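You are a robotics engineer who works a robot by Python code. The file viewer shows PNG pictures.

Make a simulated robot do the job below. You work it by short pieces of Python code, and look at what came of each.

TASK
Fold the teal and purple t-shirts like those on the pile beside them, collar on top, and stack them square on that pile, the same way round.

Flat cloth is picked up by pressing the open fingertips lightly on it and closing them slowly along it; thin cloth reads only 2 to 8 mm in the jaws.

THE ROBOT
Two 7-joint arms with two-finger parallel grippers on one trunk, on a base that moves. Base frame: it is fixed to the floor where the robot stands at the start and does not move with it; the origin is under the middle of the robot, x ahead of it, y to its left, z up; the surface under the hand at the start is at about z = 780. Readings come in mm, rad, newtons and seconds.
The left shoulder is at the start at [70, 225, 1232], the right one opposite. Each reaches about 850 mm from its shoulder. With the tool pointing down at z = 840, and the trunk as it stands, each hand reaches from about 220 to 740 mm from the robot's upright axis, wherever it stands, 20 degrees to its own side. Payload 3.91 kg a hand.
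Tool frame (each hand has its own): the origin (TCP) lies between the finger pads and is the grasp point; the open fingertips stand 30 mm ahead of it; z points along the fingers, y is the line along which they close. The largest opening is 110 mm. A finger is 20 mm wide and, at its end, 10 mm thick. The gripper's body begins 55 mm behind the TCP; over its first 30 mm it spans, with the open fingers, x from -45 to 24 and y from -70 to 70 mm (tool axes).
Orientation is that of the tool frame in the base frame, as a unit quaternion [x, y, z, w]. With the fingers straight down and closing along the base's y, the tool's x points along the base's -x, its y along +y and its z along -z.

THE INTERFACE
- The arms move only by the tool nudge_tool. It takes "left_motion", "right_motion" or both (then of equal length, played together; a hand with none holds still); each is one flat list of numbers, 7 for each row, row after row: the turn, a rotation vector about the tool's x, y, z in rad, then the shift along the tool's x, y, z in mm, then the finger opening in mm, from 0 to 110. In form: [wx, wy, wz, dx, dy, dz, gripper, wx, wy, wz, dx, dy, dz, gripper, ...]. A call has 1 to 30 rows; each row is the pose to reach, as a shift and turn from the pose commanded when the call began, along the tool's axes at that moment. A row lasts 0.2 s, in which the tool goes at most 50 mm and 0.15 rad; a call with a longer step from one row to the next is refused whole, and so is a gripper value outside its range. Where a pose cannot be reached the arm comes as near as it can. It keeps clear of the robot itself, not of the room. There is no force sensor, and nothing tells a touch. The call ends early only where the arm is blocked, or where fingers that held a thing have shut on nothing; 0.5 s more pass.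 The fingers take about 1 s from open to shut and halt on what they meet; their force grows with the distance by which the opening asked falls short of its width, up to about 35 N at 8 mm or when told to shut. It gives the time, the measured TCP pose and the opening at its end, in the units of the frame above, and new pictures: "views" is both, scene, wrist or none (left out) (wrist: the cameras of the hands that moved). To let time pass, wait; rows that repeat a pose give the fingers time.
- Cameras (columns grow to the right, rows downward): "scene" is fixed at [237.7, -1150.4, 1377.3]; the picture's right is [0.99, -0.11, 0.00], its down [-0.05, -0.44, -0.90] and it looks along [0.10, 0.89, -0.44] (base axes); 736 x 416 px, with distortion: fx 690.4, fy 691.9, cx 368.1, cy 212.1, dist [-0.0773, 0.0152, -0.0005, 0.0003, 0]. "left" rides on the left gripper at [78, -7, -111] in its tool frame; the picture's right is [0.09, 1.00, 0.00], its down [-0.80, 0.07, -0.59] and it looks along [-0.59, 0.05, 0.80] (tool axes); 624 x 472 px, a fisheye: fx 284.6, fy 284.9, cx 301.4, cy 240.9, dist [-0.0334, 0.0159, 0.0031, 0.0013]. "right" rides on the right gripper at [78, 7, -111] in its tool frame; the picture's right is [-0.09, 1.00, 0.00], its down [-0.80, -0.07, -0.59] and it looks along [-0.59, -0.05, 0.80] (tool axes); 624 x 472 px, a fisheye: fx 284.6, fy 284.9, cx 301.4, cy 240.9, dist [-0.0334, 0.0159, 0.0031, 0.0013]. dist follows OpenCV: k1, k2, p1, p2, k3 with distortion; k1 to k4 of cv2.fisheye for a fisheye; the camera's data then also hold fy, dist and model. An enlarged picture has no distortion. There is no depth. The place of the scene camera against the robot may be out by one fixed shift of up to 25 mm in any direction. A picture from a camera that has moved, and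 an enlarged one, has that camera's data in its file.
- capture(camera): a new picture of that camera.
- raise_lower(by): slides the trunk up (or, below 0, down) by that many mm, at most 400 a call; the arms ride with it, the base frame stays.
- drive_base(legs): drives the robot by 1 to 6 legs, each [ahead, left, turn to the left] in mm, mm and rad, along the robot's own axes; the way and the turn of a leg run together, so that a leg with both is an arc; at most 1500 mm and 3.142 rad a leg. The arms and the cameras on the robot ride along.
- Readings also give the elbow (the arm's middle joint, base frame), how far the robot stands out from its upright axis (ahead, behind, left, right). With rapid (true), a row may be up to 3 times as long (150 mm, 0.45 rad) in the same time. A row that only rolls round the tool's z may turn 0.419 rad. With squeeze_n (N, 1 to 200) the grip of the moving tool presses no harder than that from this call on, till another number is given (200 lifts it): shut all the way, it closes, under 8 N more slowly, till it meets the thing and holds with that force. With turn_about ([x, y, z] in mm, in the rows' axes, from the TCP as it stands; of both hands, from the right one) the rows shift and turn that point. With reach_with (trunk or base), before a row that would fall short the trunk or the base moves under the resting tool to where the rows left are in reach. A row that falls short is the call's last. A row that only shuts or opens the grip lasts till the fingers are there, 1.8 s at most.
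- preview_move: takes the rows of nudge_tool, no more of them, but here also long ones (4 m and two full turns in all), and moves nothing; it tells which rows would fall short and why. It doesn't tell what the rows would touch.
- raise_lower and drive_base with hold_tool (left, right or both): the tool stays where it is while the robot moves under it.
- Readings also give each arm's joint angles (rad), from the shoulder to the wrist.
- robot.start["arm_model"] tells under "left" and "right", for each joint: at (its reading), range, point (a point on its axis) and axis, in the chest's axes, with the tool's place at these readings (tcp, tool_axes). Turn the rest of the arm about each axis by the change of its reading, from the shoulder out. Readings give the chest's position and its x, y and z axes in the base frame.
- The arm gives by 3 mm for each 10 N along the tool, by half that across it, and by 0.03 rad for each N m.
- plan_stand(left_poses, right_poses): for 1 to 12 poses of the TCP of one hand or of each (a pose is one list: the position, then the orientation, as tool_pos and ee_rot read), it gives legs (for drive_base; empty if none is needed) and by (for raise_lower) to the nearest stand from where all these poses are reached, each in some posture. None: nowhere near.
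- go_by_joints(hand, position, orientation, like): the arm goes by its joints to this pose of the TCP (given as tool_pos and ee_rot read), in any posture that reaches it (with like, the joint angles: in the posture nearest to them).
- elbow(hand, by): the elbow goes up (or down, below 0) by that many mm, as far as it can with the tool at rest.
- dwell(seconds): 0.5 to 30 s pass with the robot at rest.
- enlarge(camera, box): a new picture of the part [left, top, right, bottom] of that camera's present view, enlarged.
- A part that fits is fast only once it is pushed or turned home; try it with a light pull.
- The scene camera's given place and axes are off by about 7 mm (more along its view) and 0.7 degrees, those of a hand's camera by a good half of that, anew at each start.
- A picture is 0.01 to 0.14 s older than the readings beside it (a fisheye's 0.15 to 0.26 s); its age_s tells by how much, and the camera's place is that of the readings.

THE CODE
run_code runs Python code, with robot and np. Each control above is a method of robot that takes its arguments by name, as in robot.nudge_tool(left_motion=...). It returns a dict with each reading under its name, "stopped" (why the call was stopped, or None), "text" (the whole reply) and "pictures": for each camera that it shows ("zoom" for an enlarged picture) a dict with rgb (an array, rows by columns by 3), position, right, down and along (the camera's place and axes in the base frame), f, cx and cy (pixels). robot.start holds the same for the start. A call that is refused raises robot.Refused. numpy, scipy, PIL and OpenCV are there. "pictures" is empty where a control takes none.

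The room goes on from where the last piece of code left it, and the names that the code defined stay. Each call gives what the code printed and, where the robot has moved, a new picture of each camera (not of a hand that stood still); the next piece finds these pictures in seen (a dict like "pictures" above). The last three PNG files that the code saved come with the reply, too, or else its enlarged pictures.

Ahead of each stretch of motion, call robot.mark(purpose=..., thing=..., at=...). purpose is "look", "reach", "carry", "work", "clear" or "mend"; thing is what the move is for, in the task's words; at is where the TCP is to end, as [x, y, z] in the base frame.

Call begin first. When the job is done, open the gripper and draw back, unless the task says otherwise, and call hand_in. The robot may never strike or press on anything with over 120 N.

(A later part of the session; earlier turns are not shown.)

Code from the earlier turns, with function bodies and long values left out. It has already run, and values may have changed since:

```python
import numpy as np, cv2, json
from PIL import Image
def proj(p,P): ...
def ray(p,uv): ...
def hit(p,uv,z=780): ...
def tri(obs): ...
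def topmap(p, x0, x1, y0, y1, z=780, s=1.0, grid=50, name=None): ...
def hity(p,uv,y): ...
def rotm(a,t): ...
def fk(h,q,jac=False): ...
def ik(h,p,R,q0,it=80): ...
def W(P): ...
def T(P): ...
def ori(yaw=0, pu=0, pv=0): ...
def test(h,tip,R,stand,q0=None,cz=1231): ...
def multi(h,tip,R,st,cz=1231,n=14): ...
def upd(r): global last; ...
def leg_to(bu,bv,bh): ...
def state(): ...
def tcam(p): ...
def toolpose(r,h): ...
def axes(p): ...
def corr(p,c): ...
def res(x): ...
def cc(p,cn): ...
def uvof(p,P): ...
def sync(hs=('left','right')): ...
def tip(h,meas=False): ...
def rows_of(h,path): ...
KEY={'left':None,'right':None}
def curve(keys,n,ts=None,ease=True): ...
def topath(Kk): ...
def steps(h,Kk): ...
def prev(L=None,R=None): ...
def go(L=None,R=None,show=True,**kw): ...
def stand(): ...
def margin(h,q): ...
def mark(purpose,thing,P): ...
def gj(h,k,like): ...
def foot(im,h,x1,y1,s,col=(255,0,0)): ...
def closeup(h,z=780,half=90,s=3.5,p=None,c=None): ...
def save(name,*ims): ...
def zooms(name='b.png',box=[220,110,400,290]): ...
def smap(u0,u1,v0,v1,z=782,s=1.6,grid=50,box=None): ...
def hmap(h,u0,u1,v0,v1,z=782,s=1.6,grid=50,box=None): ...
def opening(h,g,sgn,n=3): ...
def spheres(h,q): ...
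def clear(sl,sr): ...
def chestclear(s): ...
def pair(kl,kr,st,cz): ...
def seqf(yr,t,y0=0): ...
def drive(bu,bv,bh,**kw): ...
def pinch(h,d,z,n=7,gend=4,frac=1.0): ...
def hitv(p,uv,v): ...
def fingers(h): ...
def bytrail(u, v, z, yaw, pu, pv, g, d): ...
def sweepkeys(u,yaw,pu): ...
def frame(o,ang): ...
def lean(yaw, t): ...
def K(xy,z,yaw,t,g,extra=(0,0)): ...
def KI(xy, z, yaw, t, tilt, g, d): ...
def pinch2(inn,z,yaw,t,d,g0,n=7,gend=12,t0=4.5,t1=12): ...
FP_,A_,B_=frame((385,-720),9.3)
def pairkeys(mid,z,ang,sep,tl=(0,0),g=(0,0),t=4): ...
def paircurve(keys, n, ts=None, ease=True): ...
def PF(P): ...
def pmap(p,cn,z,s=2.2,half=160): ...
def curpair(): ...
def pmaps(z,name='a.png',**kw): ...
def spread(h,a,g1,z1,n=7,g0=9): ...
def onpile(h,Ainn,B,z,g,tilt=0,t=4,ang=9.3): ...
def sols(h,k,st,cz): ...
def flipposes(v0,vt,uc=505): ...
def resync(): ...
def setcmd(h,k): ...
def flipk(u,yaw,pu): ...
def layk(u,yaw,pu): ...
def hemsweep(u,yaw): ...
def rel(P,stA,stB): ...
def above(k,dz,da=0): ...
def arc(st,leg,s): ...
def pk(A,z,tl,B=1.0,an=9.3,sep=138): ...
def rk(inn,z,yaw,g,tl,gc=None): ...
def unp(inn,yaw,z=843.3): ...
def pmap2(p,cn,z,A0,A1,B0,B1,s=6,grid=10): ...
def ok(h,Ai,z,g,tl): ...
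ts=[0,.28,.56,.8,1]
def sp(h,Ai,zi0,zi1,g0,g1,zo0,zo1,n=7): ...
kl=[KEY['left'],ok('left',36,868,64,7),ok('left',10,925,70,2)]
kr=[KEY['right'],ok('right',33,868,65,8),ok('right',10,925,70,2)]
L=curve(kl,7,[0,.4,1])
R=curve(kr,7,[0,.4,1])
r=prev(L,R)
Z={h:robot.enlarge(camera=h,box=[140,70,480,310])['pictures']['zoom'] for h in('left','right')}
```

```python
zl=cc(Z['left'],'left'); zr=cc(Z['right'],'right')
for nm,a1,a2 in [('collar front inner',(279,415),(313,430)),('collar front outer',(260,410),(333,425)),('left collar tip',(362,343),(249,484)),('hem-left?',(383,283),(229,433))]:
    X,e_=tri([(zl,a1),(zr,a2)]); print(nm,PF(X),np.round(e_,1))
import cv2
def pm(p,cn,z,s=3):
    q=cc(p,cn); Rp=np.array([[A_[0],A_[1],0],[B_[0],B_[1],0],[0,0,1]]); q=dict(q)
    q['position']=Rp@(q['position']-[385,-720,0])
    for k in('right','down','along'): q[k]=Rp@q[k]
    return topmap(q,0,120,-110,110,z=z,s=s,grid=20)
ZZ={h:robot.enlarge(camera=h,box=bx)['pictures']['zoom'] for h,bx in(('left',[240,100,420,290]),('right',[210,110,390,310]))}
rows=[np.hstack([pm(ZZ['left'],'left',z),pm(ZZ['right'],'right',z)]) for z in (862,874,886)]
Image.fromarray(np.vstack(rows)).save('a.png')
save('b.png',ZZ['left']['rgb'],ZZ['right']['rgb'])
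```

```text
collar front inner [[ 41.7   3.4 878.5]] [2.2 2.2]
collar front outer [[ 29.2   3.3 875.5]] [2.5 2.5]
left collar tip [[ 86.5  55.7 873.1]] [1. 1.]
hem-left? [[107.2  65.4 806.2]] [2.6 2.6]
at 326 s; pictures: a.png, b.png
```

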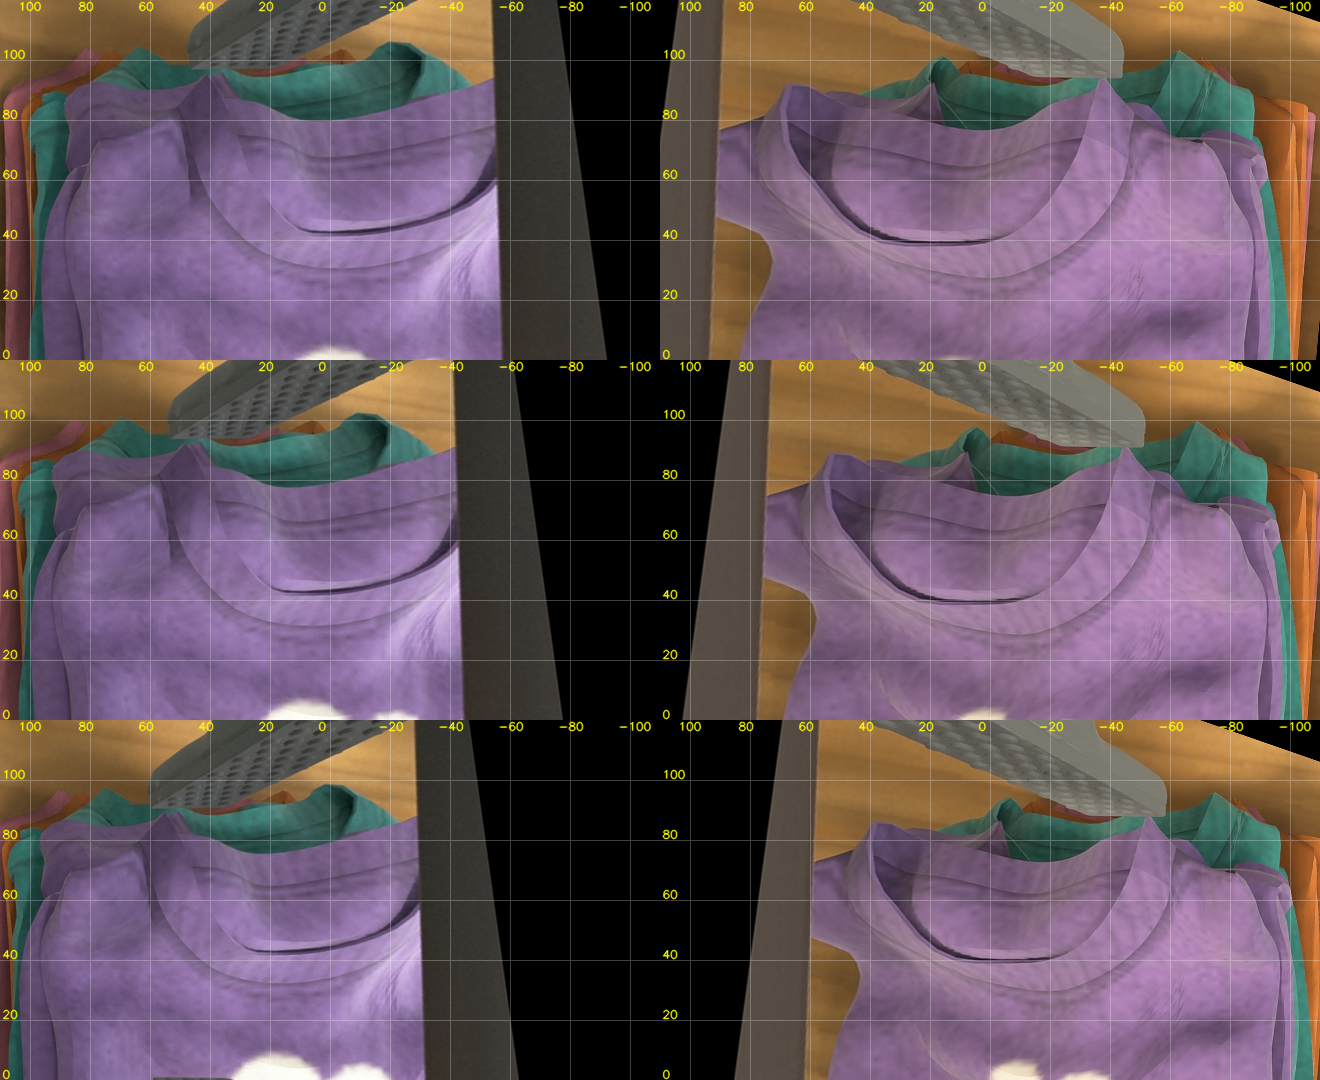

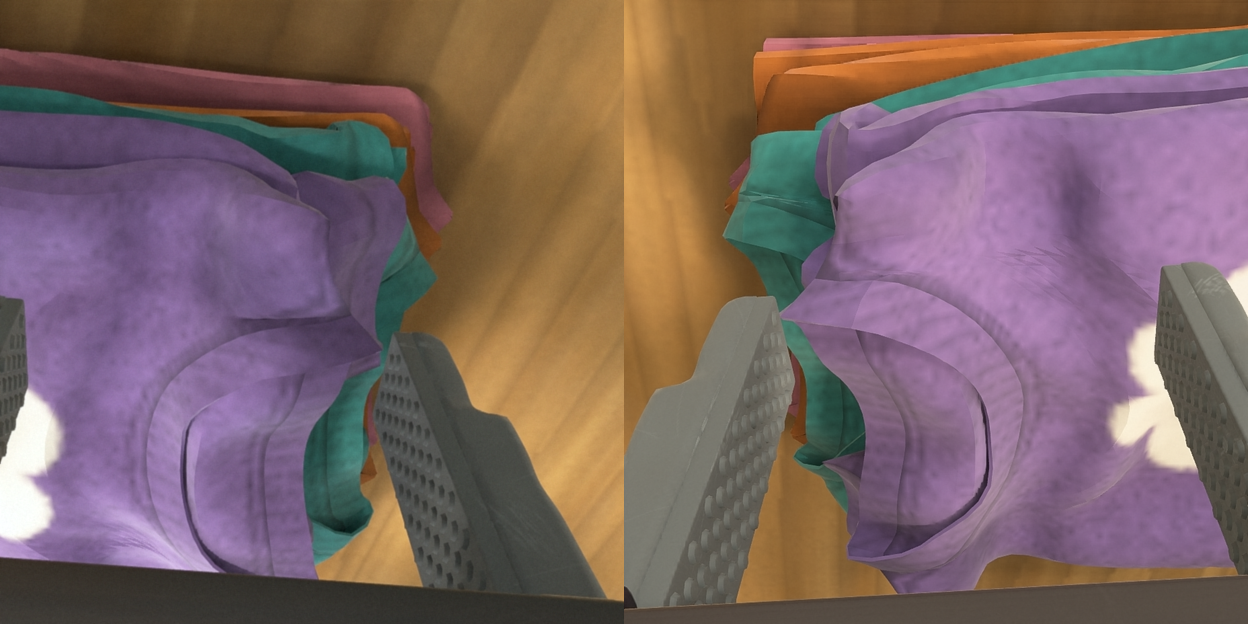

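```python
def ok(h,Ai,z,g,tl):
    return onpile(h,Ai,67 if h=='left' else -67,z,g,tl)
kl=[KEY['left'],ok('left',0,885,26,-3),ok('left',-6,858,14,-6),ok('left',-6,840,14,-7)]
kr=[KEY['right'],ok('right',-2,885,26,-3),ok('right',-10,858,14,-6),ok('right',-10,840,14,-7)]
ts=[0,.42,.72,1]
L=curve(kl,9,ts); R=curve(kr,9,ts)
r=prev(L,R); assert not any('short' in k for k in r) and steps('left',L)[1]<0.1 and steps('right',R)[1]<0.1
mark('reach','purple t-shirt',L[-1])
go(L,R); print(PF(np.array(fingers('left'))),PF(np.array(fingers('right'))))
Z=zooms('b.png',box=[170,90,450,300])
```

```text
left max step (np.float64(15.7), np.float64(0.028)) 9
right max step (np.float64(16.4), np.float64(0.028)) 9
every row is in reach
t 327.8 stand [ -21. -528.] -22.1 chest z 1252.9
left tip [ 375.  -653.9  842.5] z [ 0.13 -0.05 -0.99] x [-0.16  0.99 -0.07] grip 13.8 q [ 1.7   0.24 -2.12  1.85 -1.04 -0.16  2.12] elbow [ 421. -408. 1281.]
right tip [ 391.9 -787.1  842.9] z [ 0.11  0.09 -0.99] x [ 0.16 -0.98 -0.07] grip 14.5 q [ 1.69  0.46 -2.13  1.71 -0.92  0.01  0.69] elbow [ 170. -978. 1275.]
 err left [-0.1 -0.2  1.6] [ 0.   0.2 -0.2]
 err right [-0.9 -0.4  2. ] [ 0.  -0.  -0.1]
["left joints allow a turn about the tool's z of: [5.411, -1.047]", "right joints allow a turn about the tool's z of: [2.443, -3.84]"]
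[[ -6.3  66.9 842. ]
 [  7.9  66.6 843. ]] [[  3.2 -67.4 844. ]
 [-11.  -67.1 842. ]]
at 329 s; pictures: scene, right, left, b.png
```

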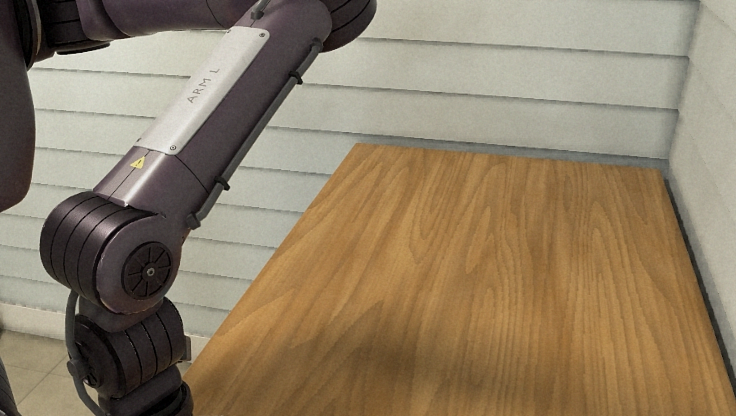

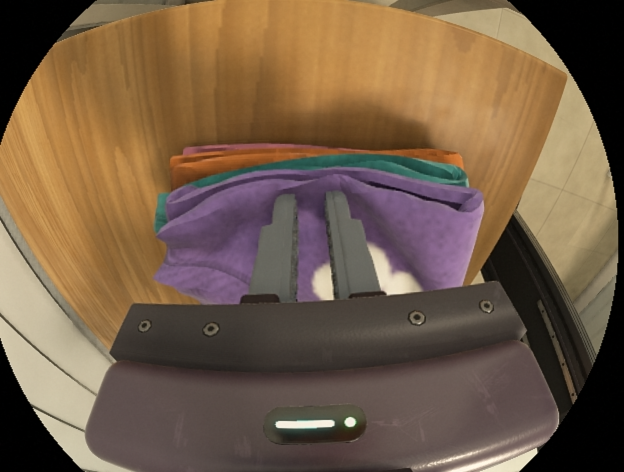

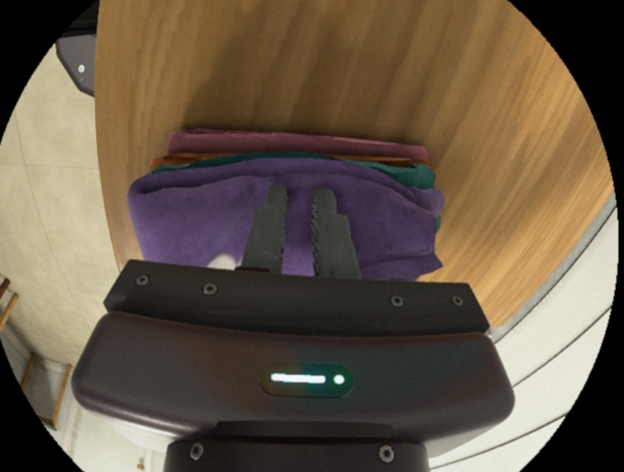

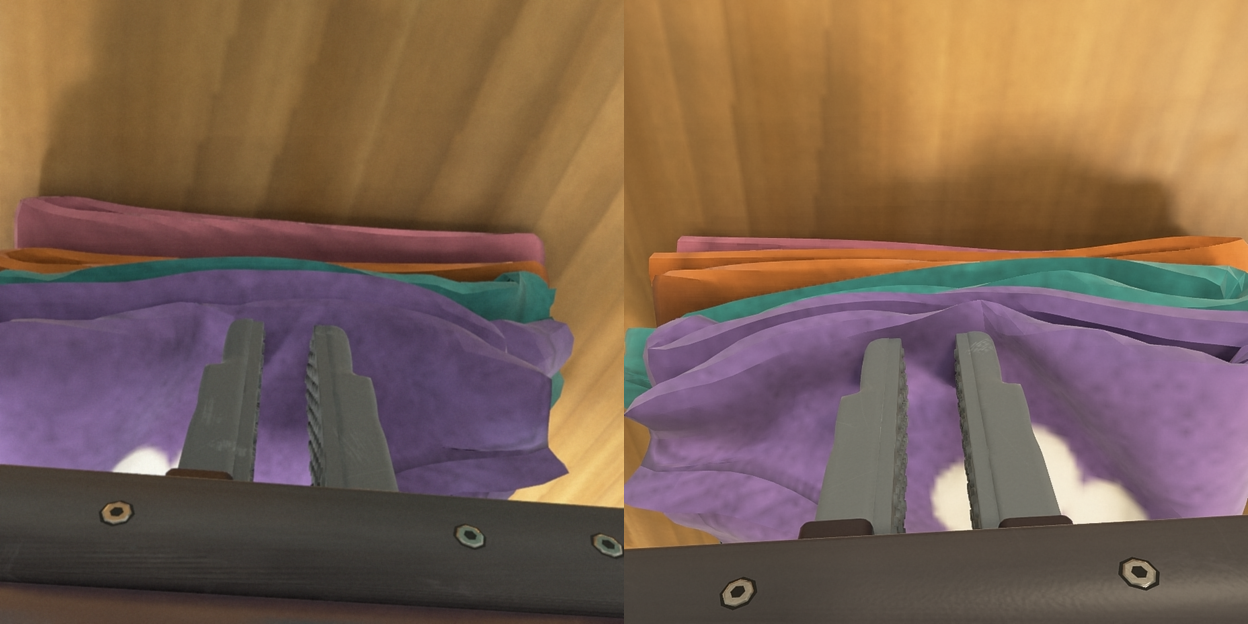

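```python
def stroke(h,Ai,g0=14,g1=108,n=12):
    gs=list(np.linspace(g0,g1,n+1)[1:]); out=[]
    seq=[g0]+gs
    for i,g in enumerate(seq):
        dz=np.interp(g,[14,30,65,88,108],[1.8,4.5,5,2.5,-0.5])
        k=ok(h,Ai,839.5,g,-np.degrees(np.arcsin(dz/g))); k[6]=seq[min(i+1,len(seq)-1)]; out.append(k)
    return np.array(out)
L=stroke('left',-6); R=stroke('right',-10)
r=prev(L,R); assert not any('short' in k for k in r) and steps('left',L)[1]<0.1 and steps('right',R)[1]<0.1
mark('work','purple t-shirt',L[-1])
go(L,R); print(PF(np.array(fingers('left'))),PF(np.array(fingers('right'))))
Z=zooms('b.png',box=[110,90,510,300])
pmaps(848)
```

```text
left max step (np.float64(4.8), np.float64(0.027)) 13
right max step (np.float64(4.8), np.float64(0.027)) 13
every row is in reach
t 335.2 stand [ -21. -528.] -22.1 chest z 1253.0
left tip [ 420.2 -646.5  840.7] z [-0.   -0.07 -1.  ] x [-0.16  0.98 -0.07] grip 108.0 q [ 1.7   0.34 -2.14  1.71 -0.97  0.04  1.9 ] elbow [ 425. -376. 1280.]
right tip [ 436.9 -780.1  840.9] z [-0.02  0.07 -1.  ] x [ 0.16 -0.98 -0.07] grip 108.0 q [ 1.66  0.22 -2.14  1.35 -1.02  0.26  0.61] elbow [ 215. -922. 1270.]
 err left [-1.3 -0.4  1.4] [0.1 0.7 0. ]
 err right [-2.4 -1.1  1.6] [0.1 0.4 0.1]
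["left joints allow a turn about the tool's z of: [5.061, -1.222]", "right joints allow a turn about the tool's z of: [2.618, -3.84]"]
[[ -7.3  67.1 842. ]
 [100.1  66.7 840. ]] [[ 95.4 -67.3 840. ]
 [-12.1 -67.9 842. ]]
at 337 s; pictures: scene, right, left, b.png, a.png
```

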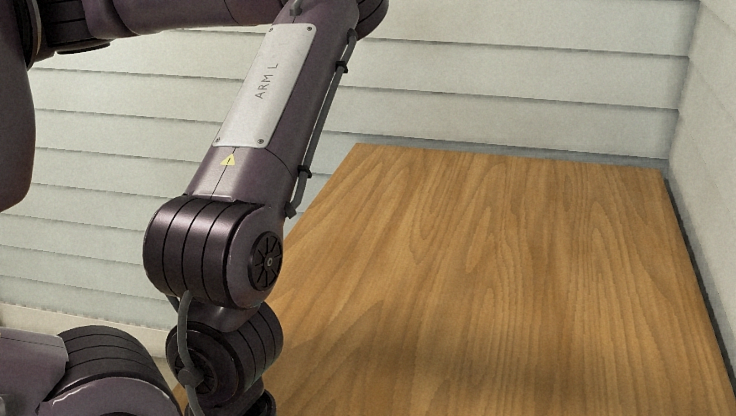

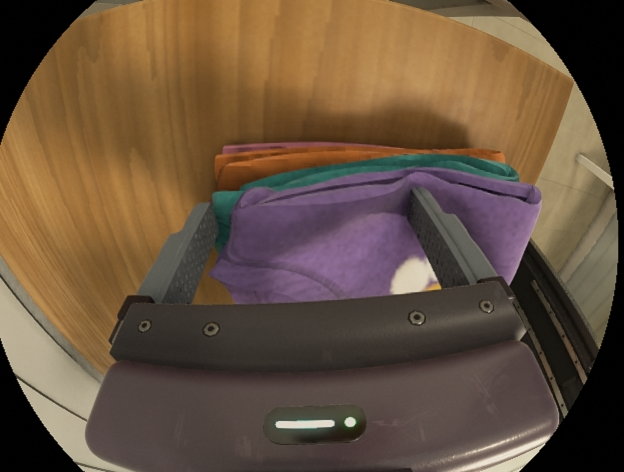

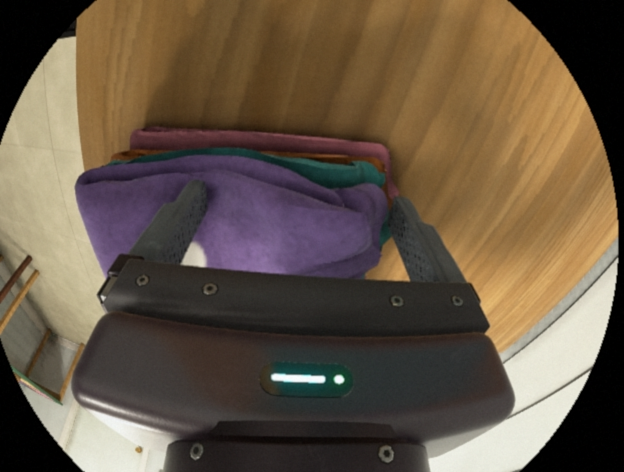

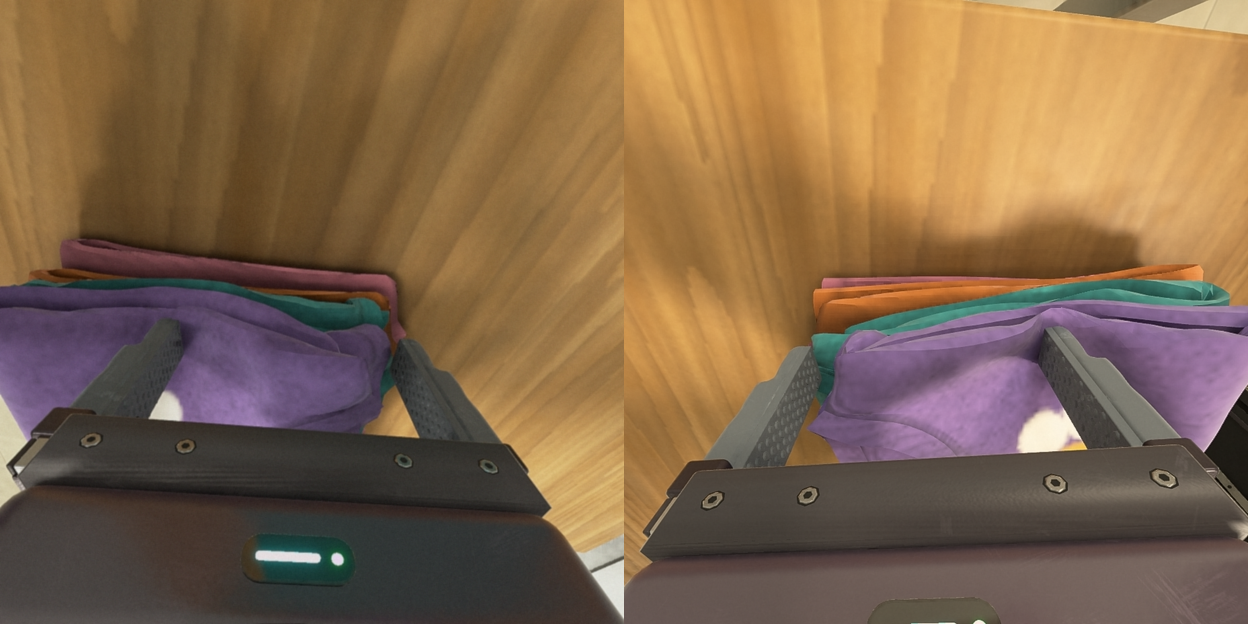

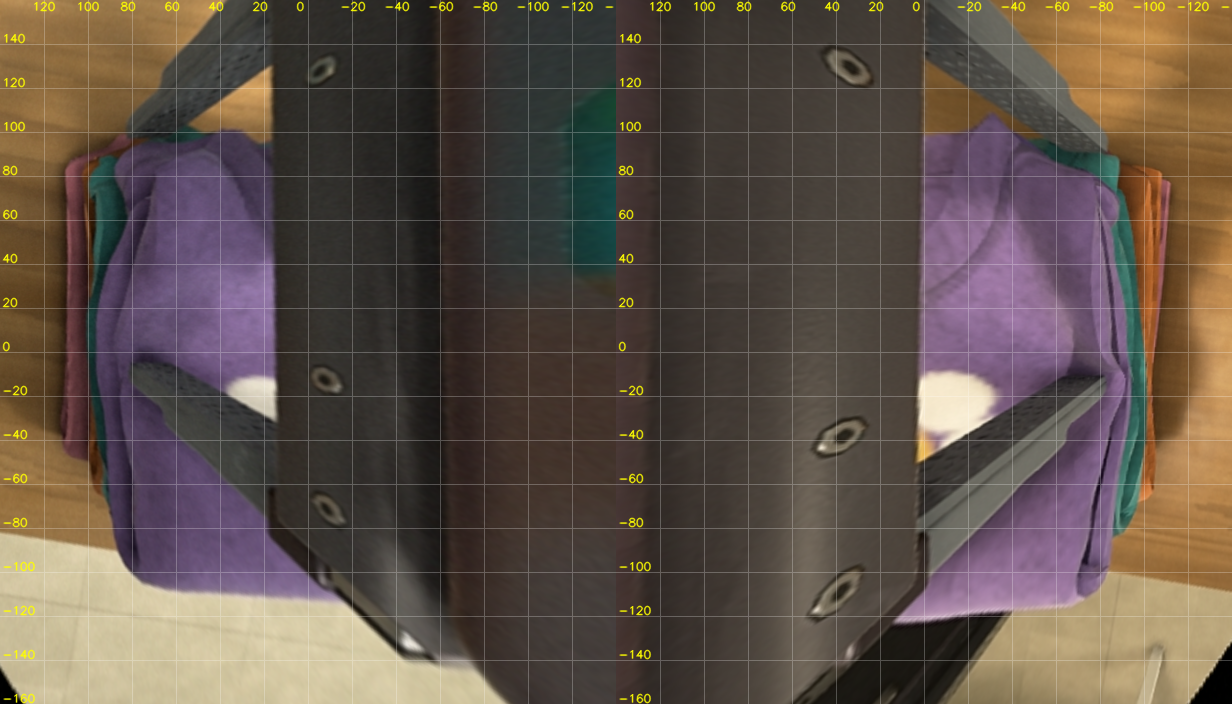

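```python
print(KEY); print(PF(tip('left',True)),PF(tip('right',True)))
kl=[KEY['left'],ok('left',-7,875,108,0),onpile('left',-40,85,1000,108,0)]
kr=[KEY['right'],ok('right',-11,875,108,0),onpile('right',-40,-85,1000,108,0)]
L=curve(kl,9,[0,.3,1]); R=curve(kr,9,[0,.3,1])
r=prev(L,R); assert not any('short' in k for k in r) and steps('left',L)[1]<0.1 and steps('right',R)[1]<0.1
mark('clear','purple t-shirt',L[-1])
go(L,R)
Z={h:robot.enlarge(camera=h,box=[170,70,450,310])['pictures']['zoom'] for h in('left','right')}
save('a.png',pmap(Z['left'],'left',858,s=2.6),pmap(Z['right'],'right',858,s=2.6))
save('b.png',Z['left']['rgb'],Z['right']['rgb'])
```

```text
{'left': array([ 421.54, -646.12,  839.25,  -80.7 ,    0.38,   -3.99,  108.  ]), 'right': array([ 439.24, -778.97,  839.25,   99.3 ,   -0.91,    3.9 ,  108.  ])}
[[ 46.6  66.8 840.7]] [[ 41.5 -67.7 840.9]]
left max step (np.float64(25.3), np.float64(0.002)) 9
right max step (np.float64(25.1), np.float64(0.002)) 9
every row is in reach
t 343.4 stand [ -21. -528.] -22.1 chest z 1253.1
left tip [ 384.8 -633.6 1000.1] z [ 0.01 -0.07 -1.  ] x [-0.16  0.98 -0.07] grip 107.8 q [ 2.02  0.46 -1.92  2.01 -1.21  0.26  2.08] elbow [ 406. -332. 1367.]
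right tip [ 411.7 -800.9 1000.1] z [-0.01  0.07 -1.  ] x [ 0.16 -0.98 -0.07] grip 107.5 q [ 1.99  0.42 -2.01  1.62 -1.24  0.41  0.65] elbow [ 162. -959. 1359.]
 err left [-0.3  0.3  0.1] [0.2 0.2 0. ]
 err right [-0.8  0.7  0.1] [-0.1  0.1  0. ]
["left joints allow a turn about the tool's z of: [5.411, -0.873]", "right joints allow a turn about the tool's z of: [2.443, -3.84]"]
at 343 s; pictures: scene, right, left, a.png, b.png
```

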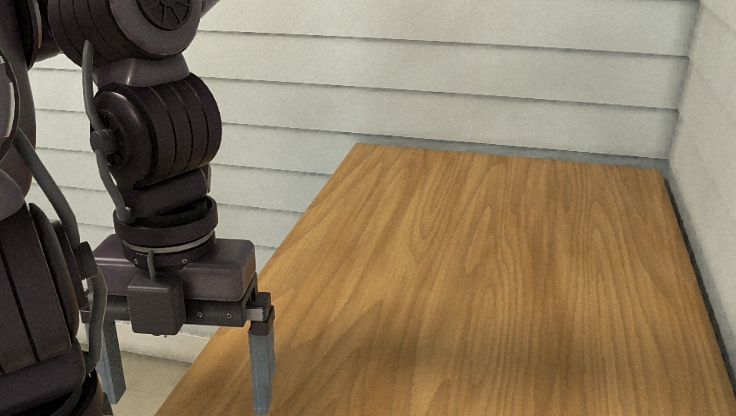

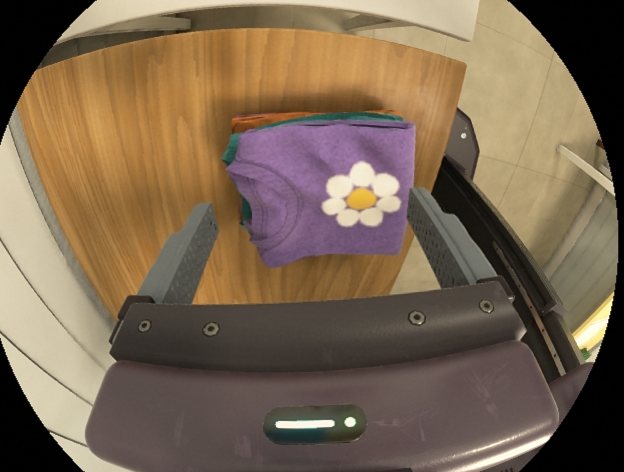

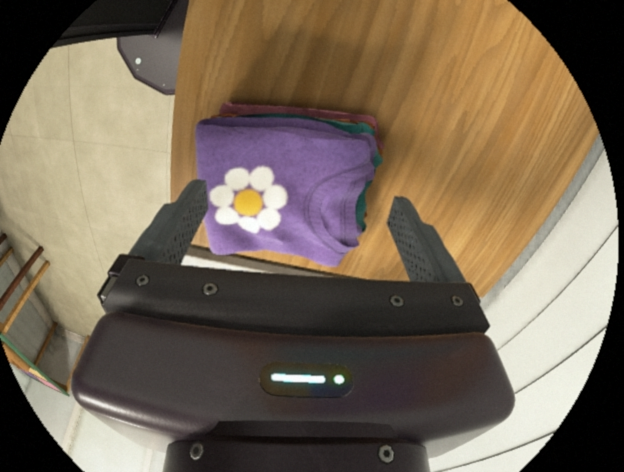

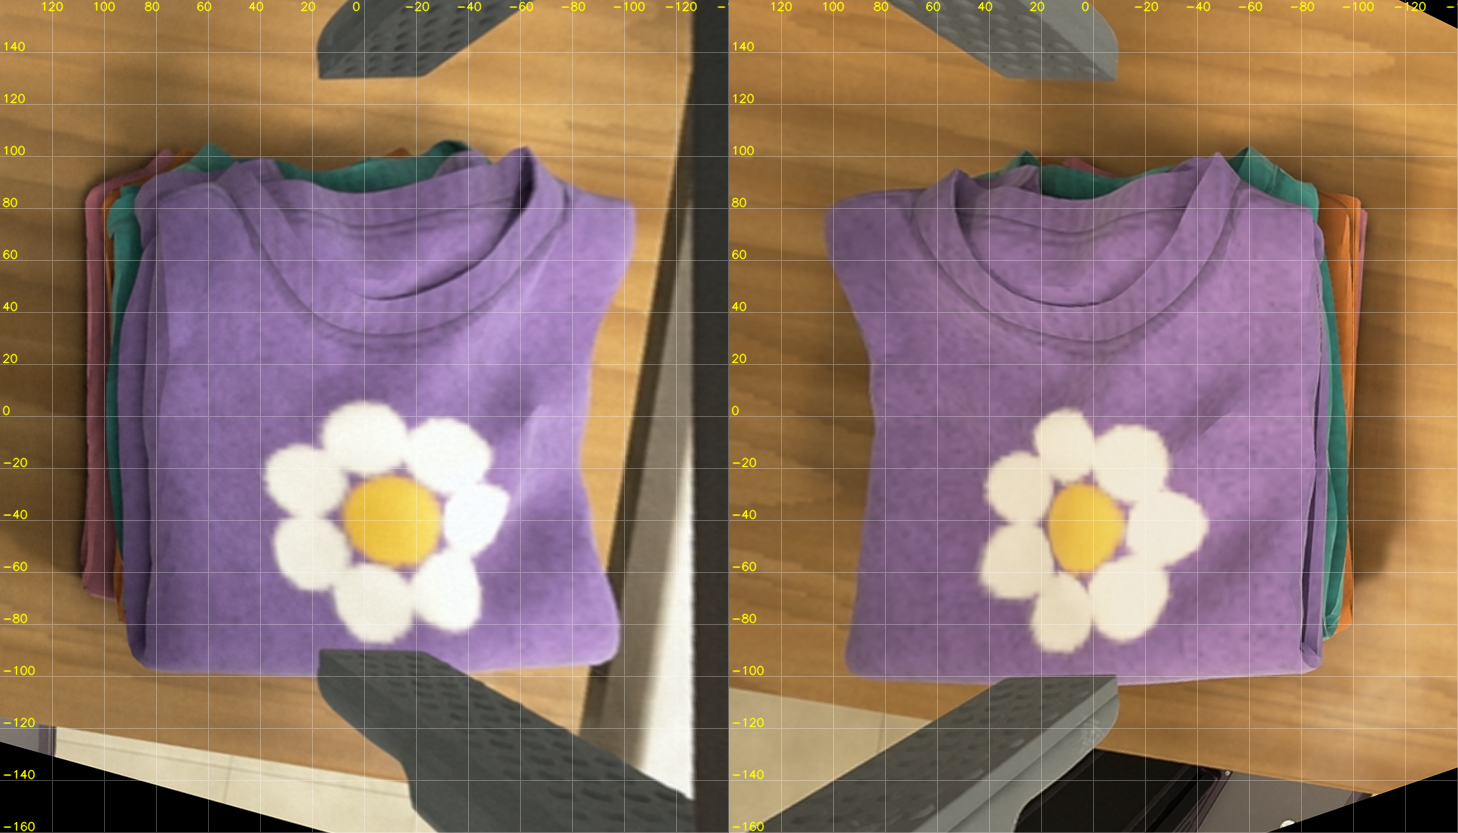

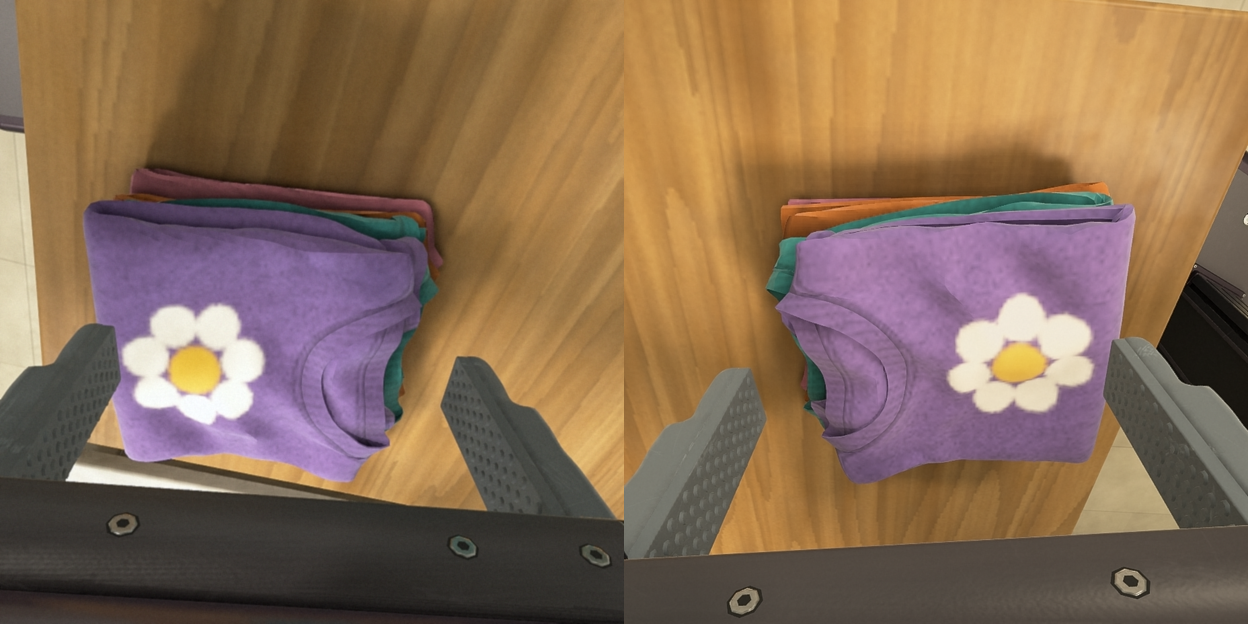

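```python
zl=cc(Z['left'],'left'); zr=cc(Z['right'],'right')
for nm,a1,a2 in [('flower',(195,370),(395,360)),('collar front',(322,385),(264,372)),('L collar tip',(421,319),(198,432)),('R collar tip',(389,444),(152,305)),('L shoulder',(409,256),(240,483)),('R shoulder',(350,481),(174,244)),('fold L',(86,210),(463,461)),('fold R',(130,459),(510,212))]:
    X,e_=tri([(zl,a1),(zr,a2)]); print(nm,PF(X),np.round(e_,1))
save('a.png',pmap(Z['left'],'left',795,s=2.2),pmap(Z['right'],'right',815,s=2.2))
```

```text
flower [[-39.8  -4.8 866.8]] [1.6 1.6]
collar front [[ 41.9  -5.2 870.5]] [2.6 2.6]
L collar tip [[ 94.9  44.2 864.6]] [2.9 2.9]
R collar tip [[ 98.9 -53.2 867.2]] [1.3 1.3]
L shoulder [[ 72.6  84.7 877.5]] [5.1 5.1]
R shoulder [[ 76.3 -87.6 873.3]] [0.9 0.9]
fold L [[-94.3  87.1 864.8]] [1.6 1.6]
fold R [[-90.8 -87.2 868.9]] [2.4 2.4]
at 343 s; pictures: a.png
```

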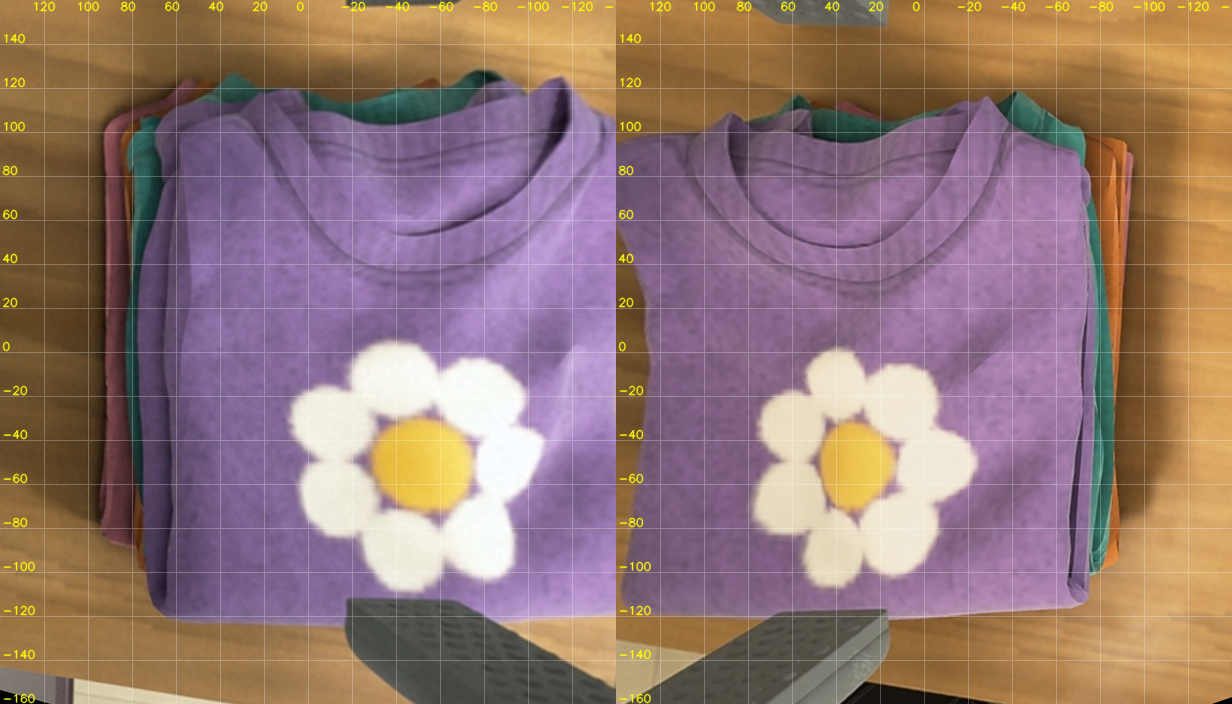

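```python
kl=[KEY['left'],onpile('left',-125,105,1045,108,0)]
kr=[KEY['right'],onpile('right',-125,-105,1045,108,0)]
L=curve(kl,5); R=curve(kr,5)
r=prev(L,R); assert not any('short' in k for k in r) and steps('left',L)[1]<0.1 and steps('right',R)[1]<0.1
mark('clear','purple t-shirt',L[-1])
go(L,R)
Z={h:robot.enlarge(camera=h,box=bx)['pictures']['zoom'] for h,bx in(('left',[240,70,460,260]),('right',[150,70,370,260]))}
save('a.png',pmap(Z['left'],'left',866,s=2.2),pmap(Z['right'],'right',866,s=2.2))
save('b.png',Z['left']['rgb'],Z['right']['rgb'])
```

```text
left max step (np.float64(24.8), np.float64(0.0)) 5
right max step (np.float64(24.8), np.float64(0.0)) 5
every row is in reach
t 344.9 stand [ -21. -528.] -22.1 chest z 1253.4
left tip [ 297.7 -628.8 1045.6] z [ 0.01 -0.07 -1.  ] x [-0.16  0.98 -0.07] grip 107.8 q [ 2.15  0.42 -1.79  2.24 -1.2   0.38  2.4 ] elbow [ 387. -339. 1406.]
right tip [ 331.  -835.  1045.2] z [-0.01  0.07 -1.  ] x [ 0.16 -0.98 -0.07] grip 107.5 q [ 2.19  0.68 -2.05  1.96 -1.28  0.46  0.68] elbow [   83. -1003.  1389.]
 err left [-0.2 -0.9  0.6] [-0.1 -0.   0. ]
 err right [-0.9  0.1  0.2] [-0. -0.  0.]
["left joints allow a turn about the tool's z of: [5.585, -0.524]", "right joints allow a turn about the tool's z of: [2.269, -3.84]"]
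at 345 s; pictures: scene, right, left, a.png, b.png
```

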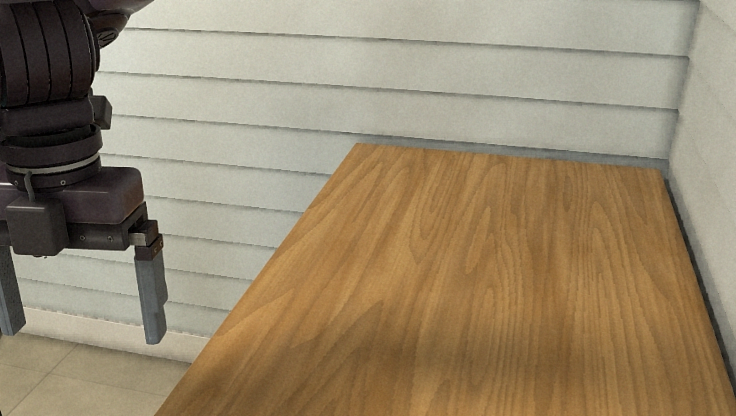

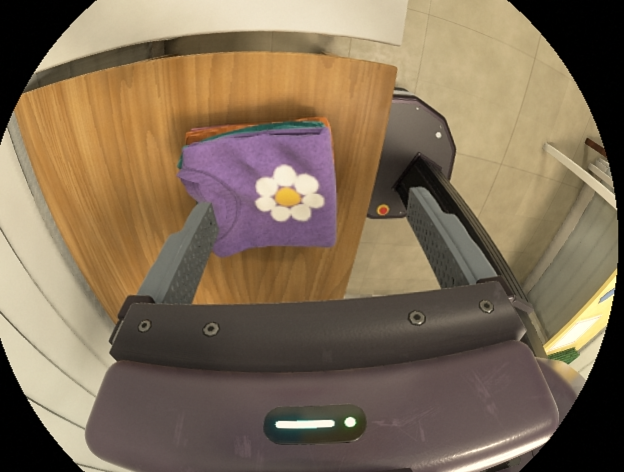

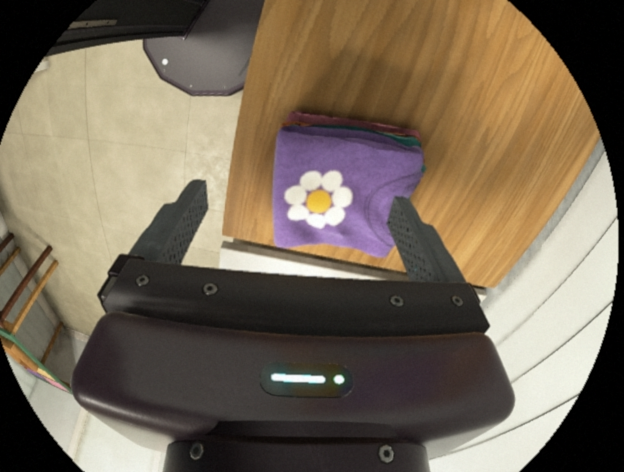

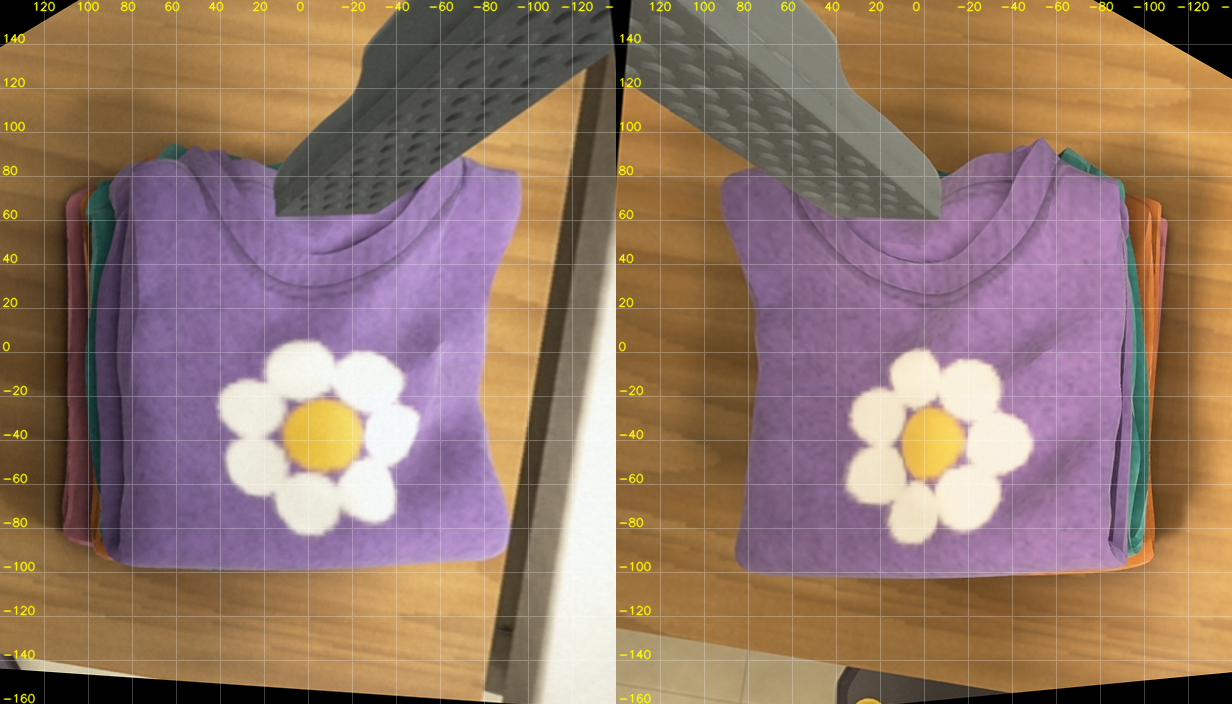

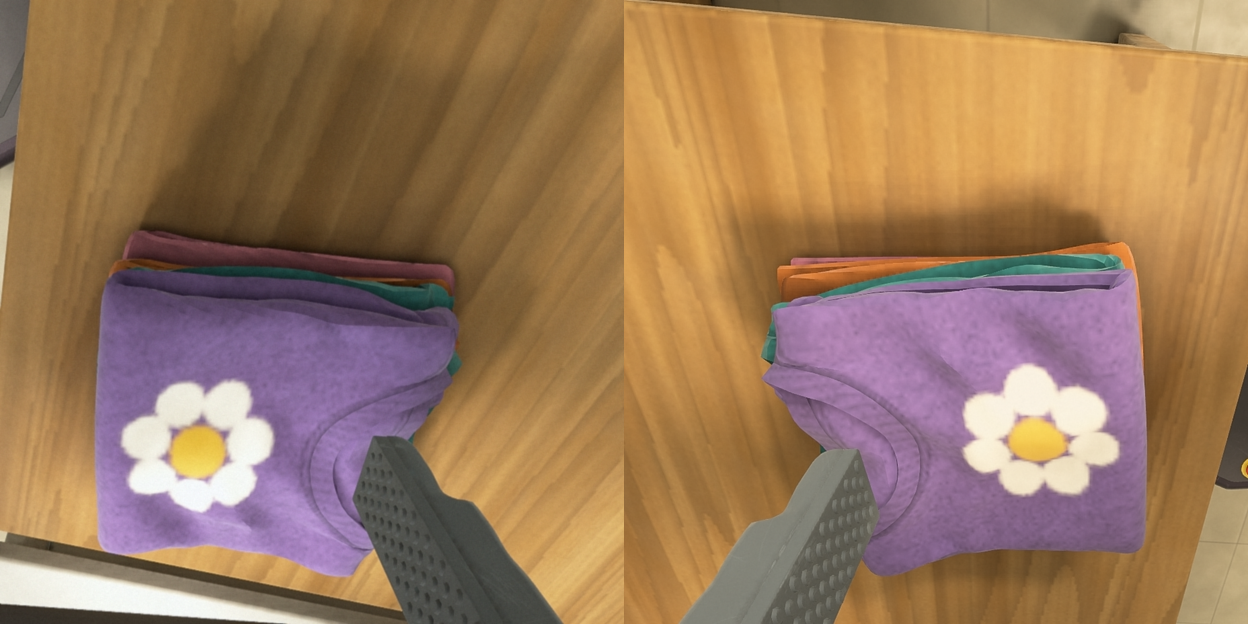

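Request:
hand_in()

```text
Handed in.
```

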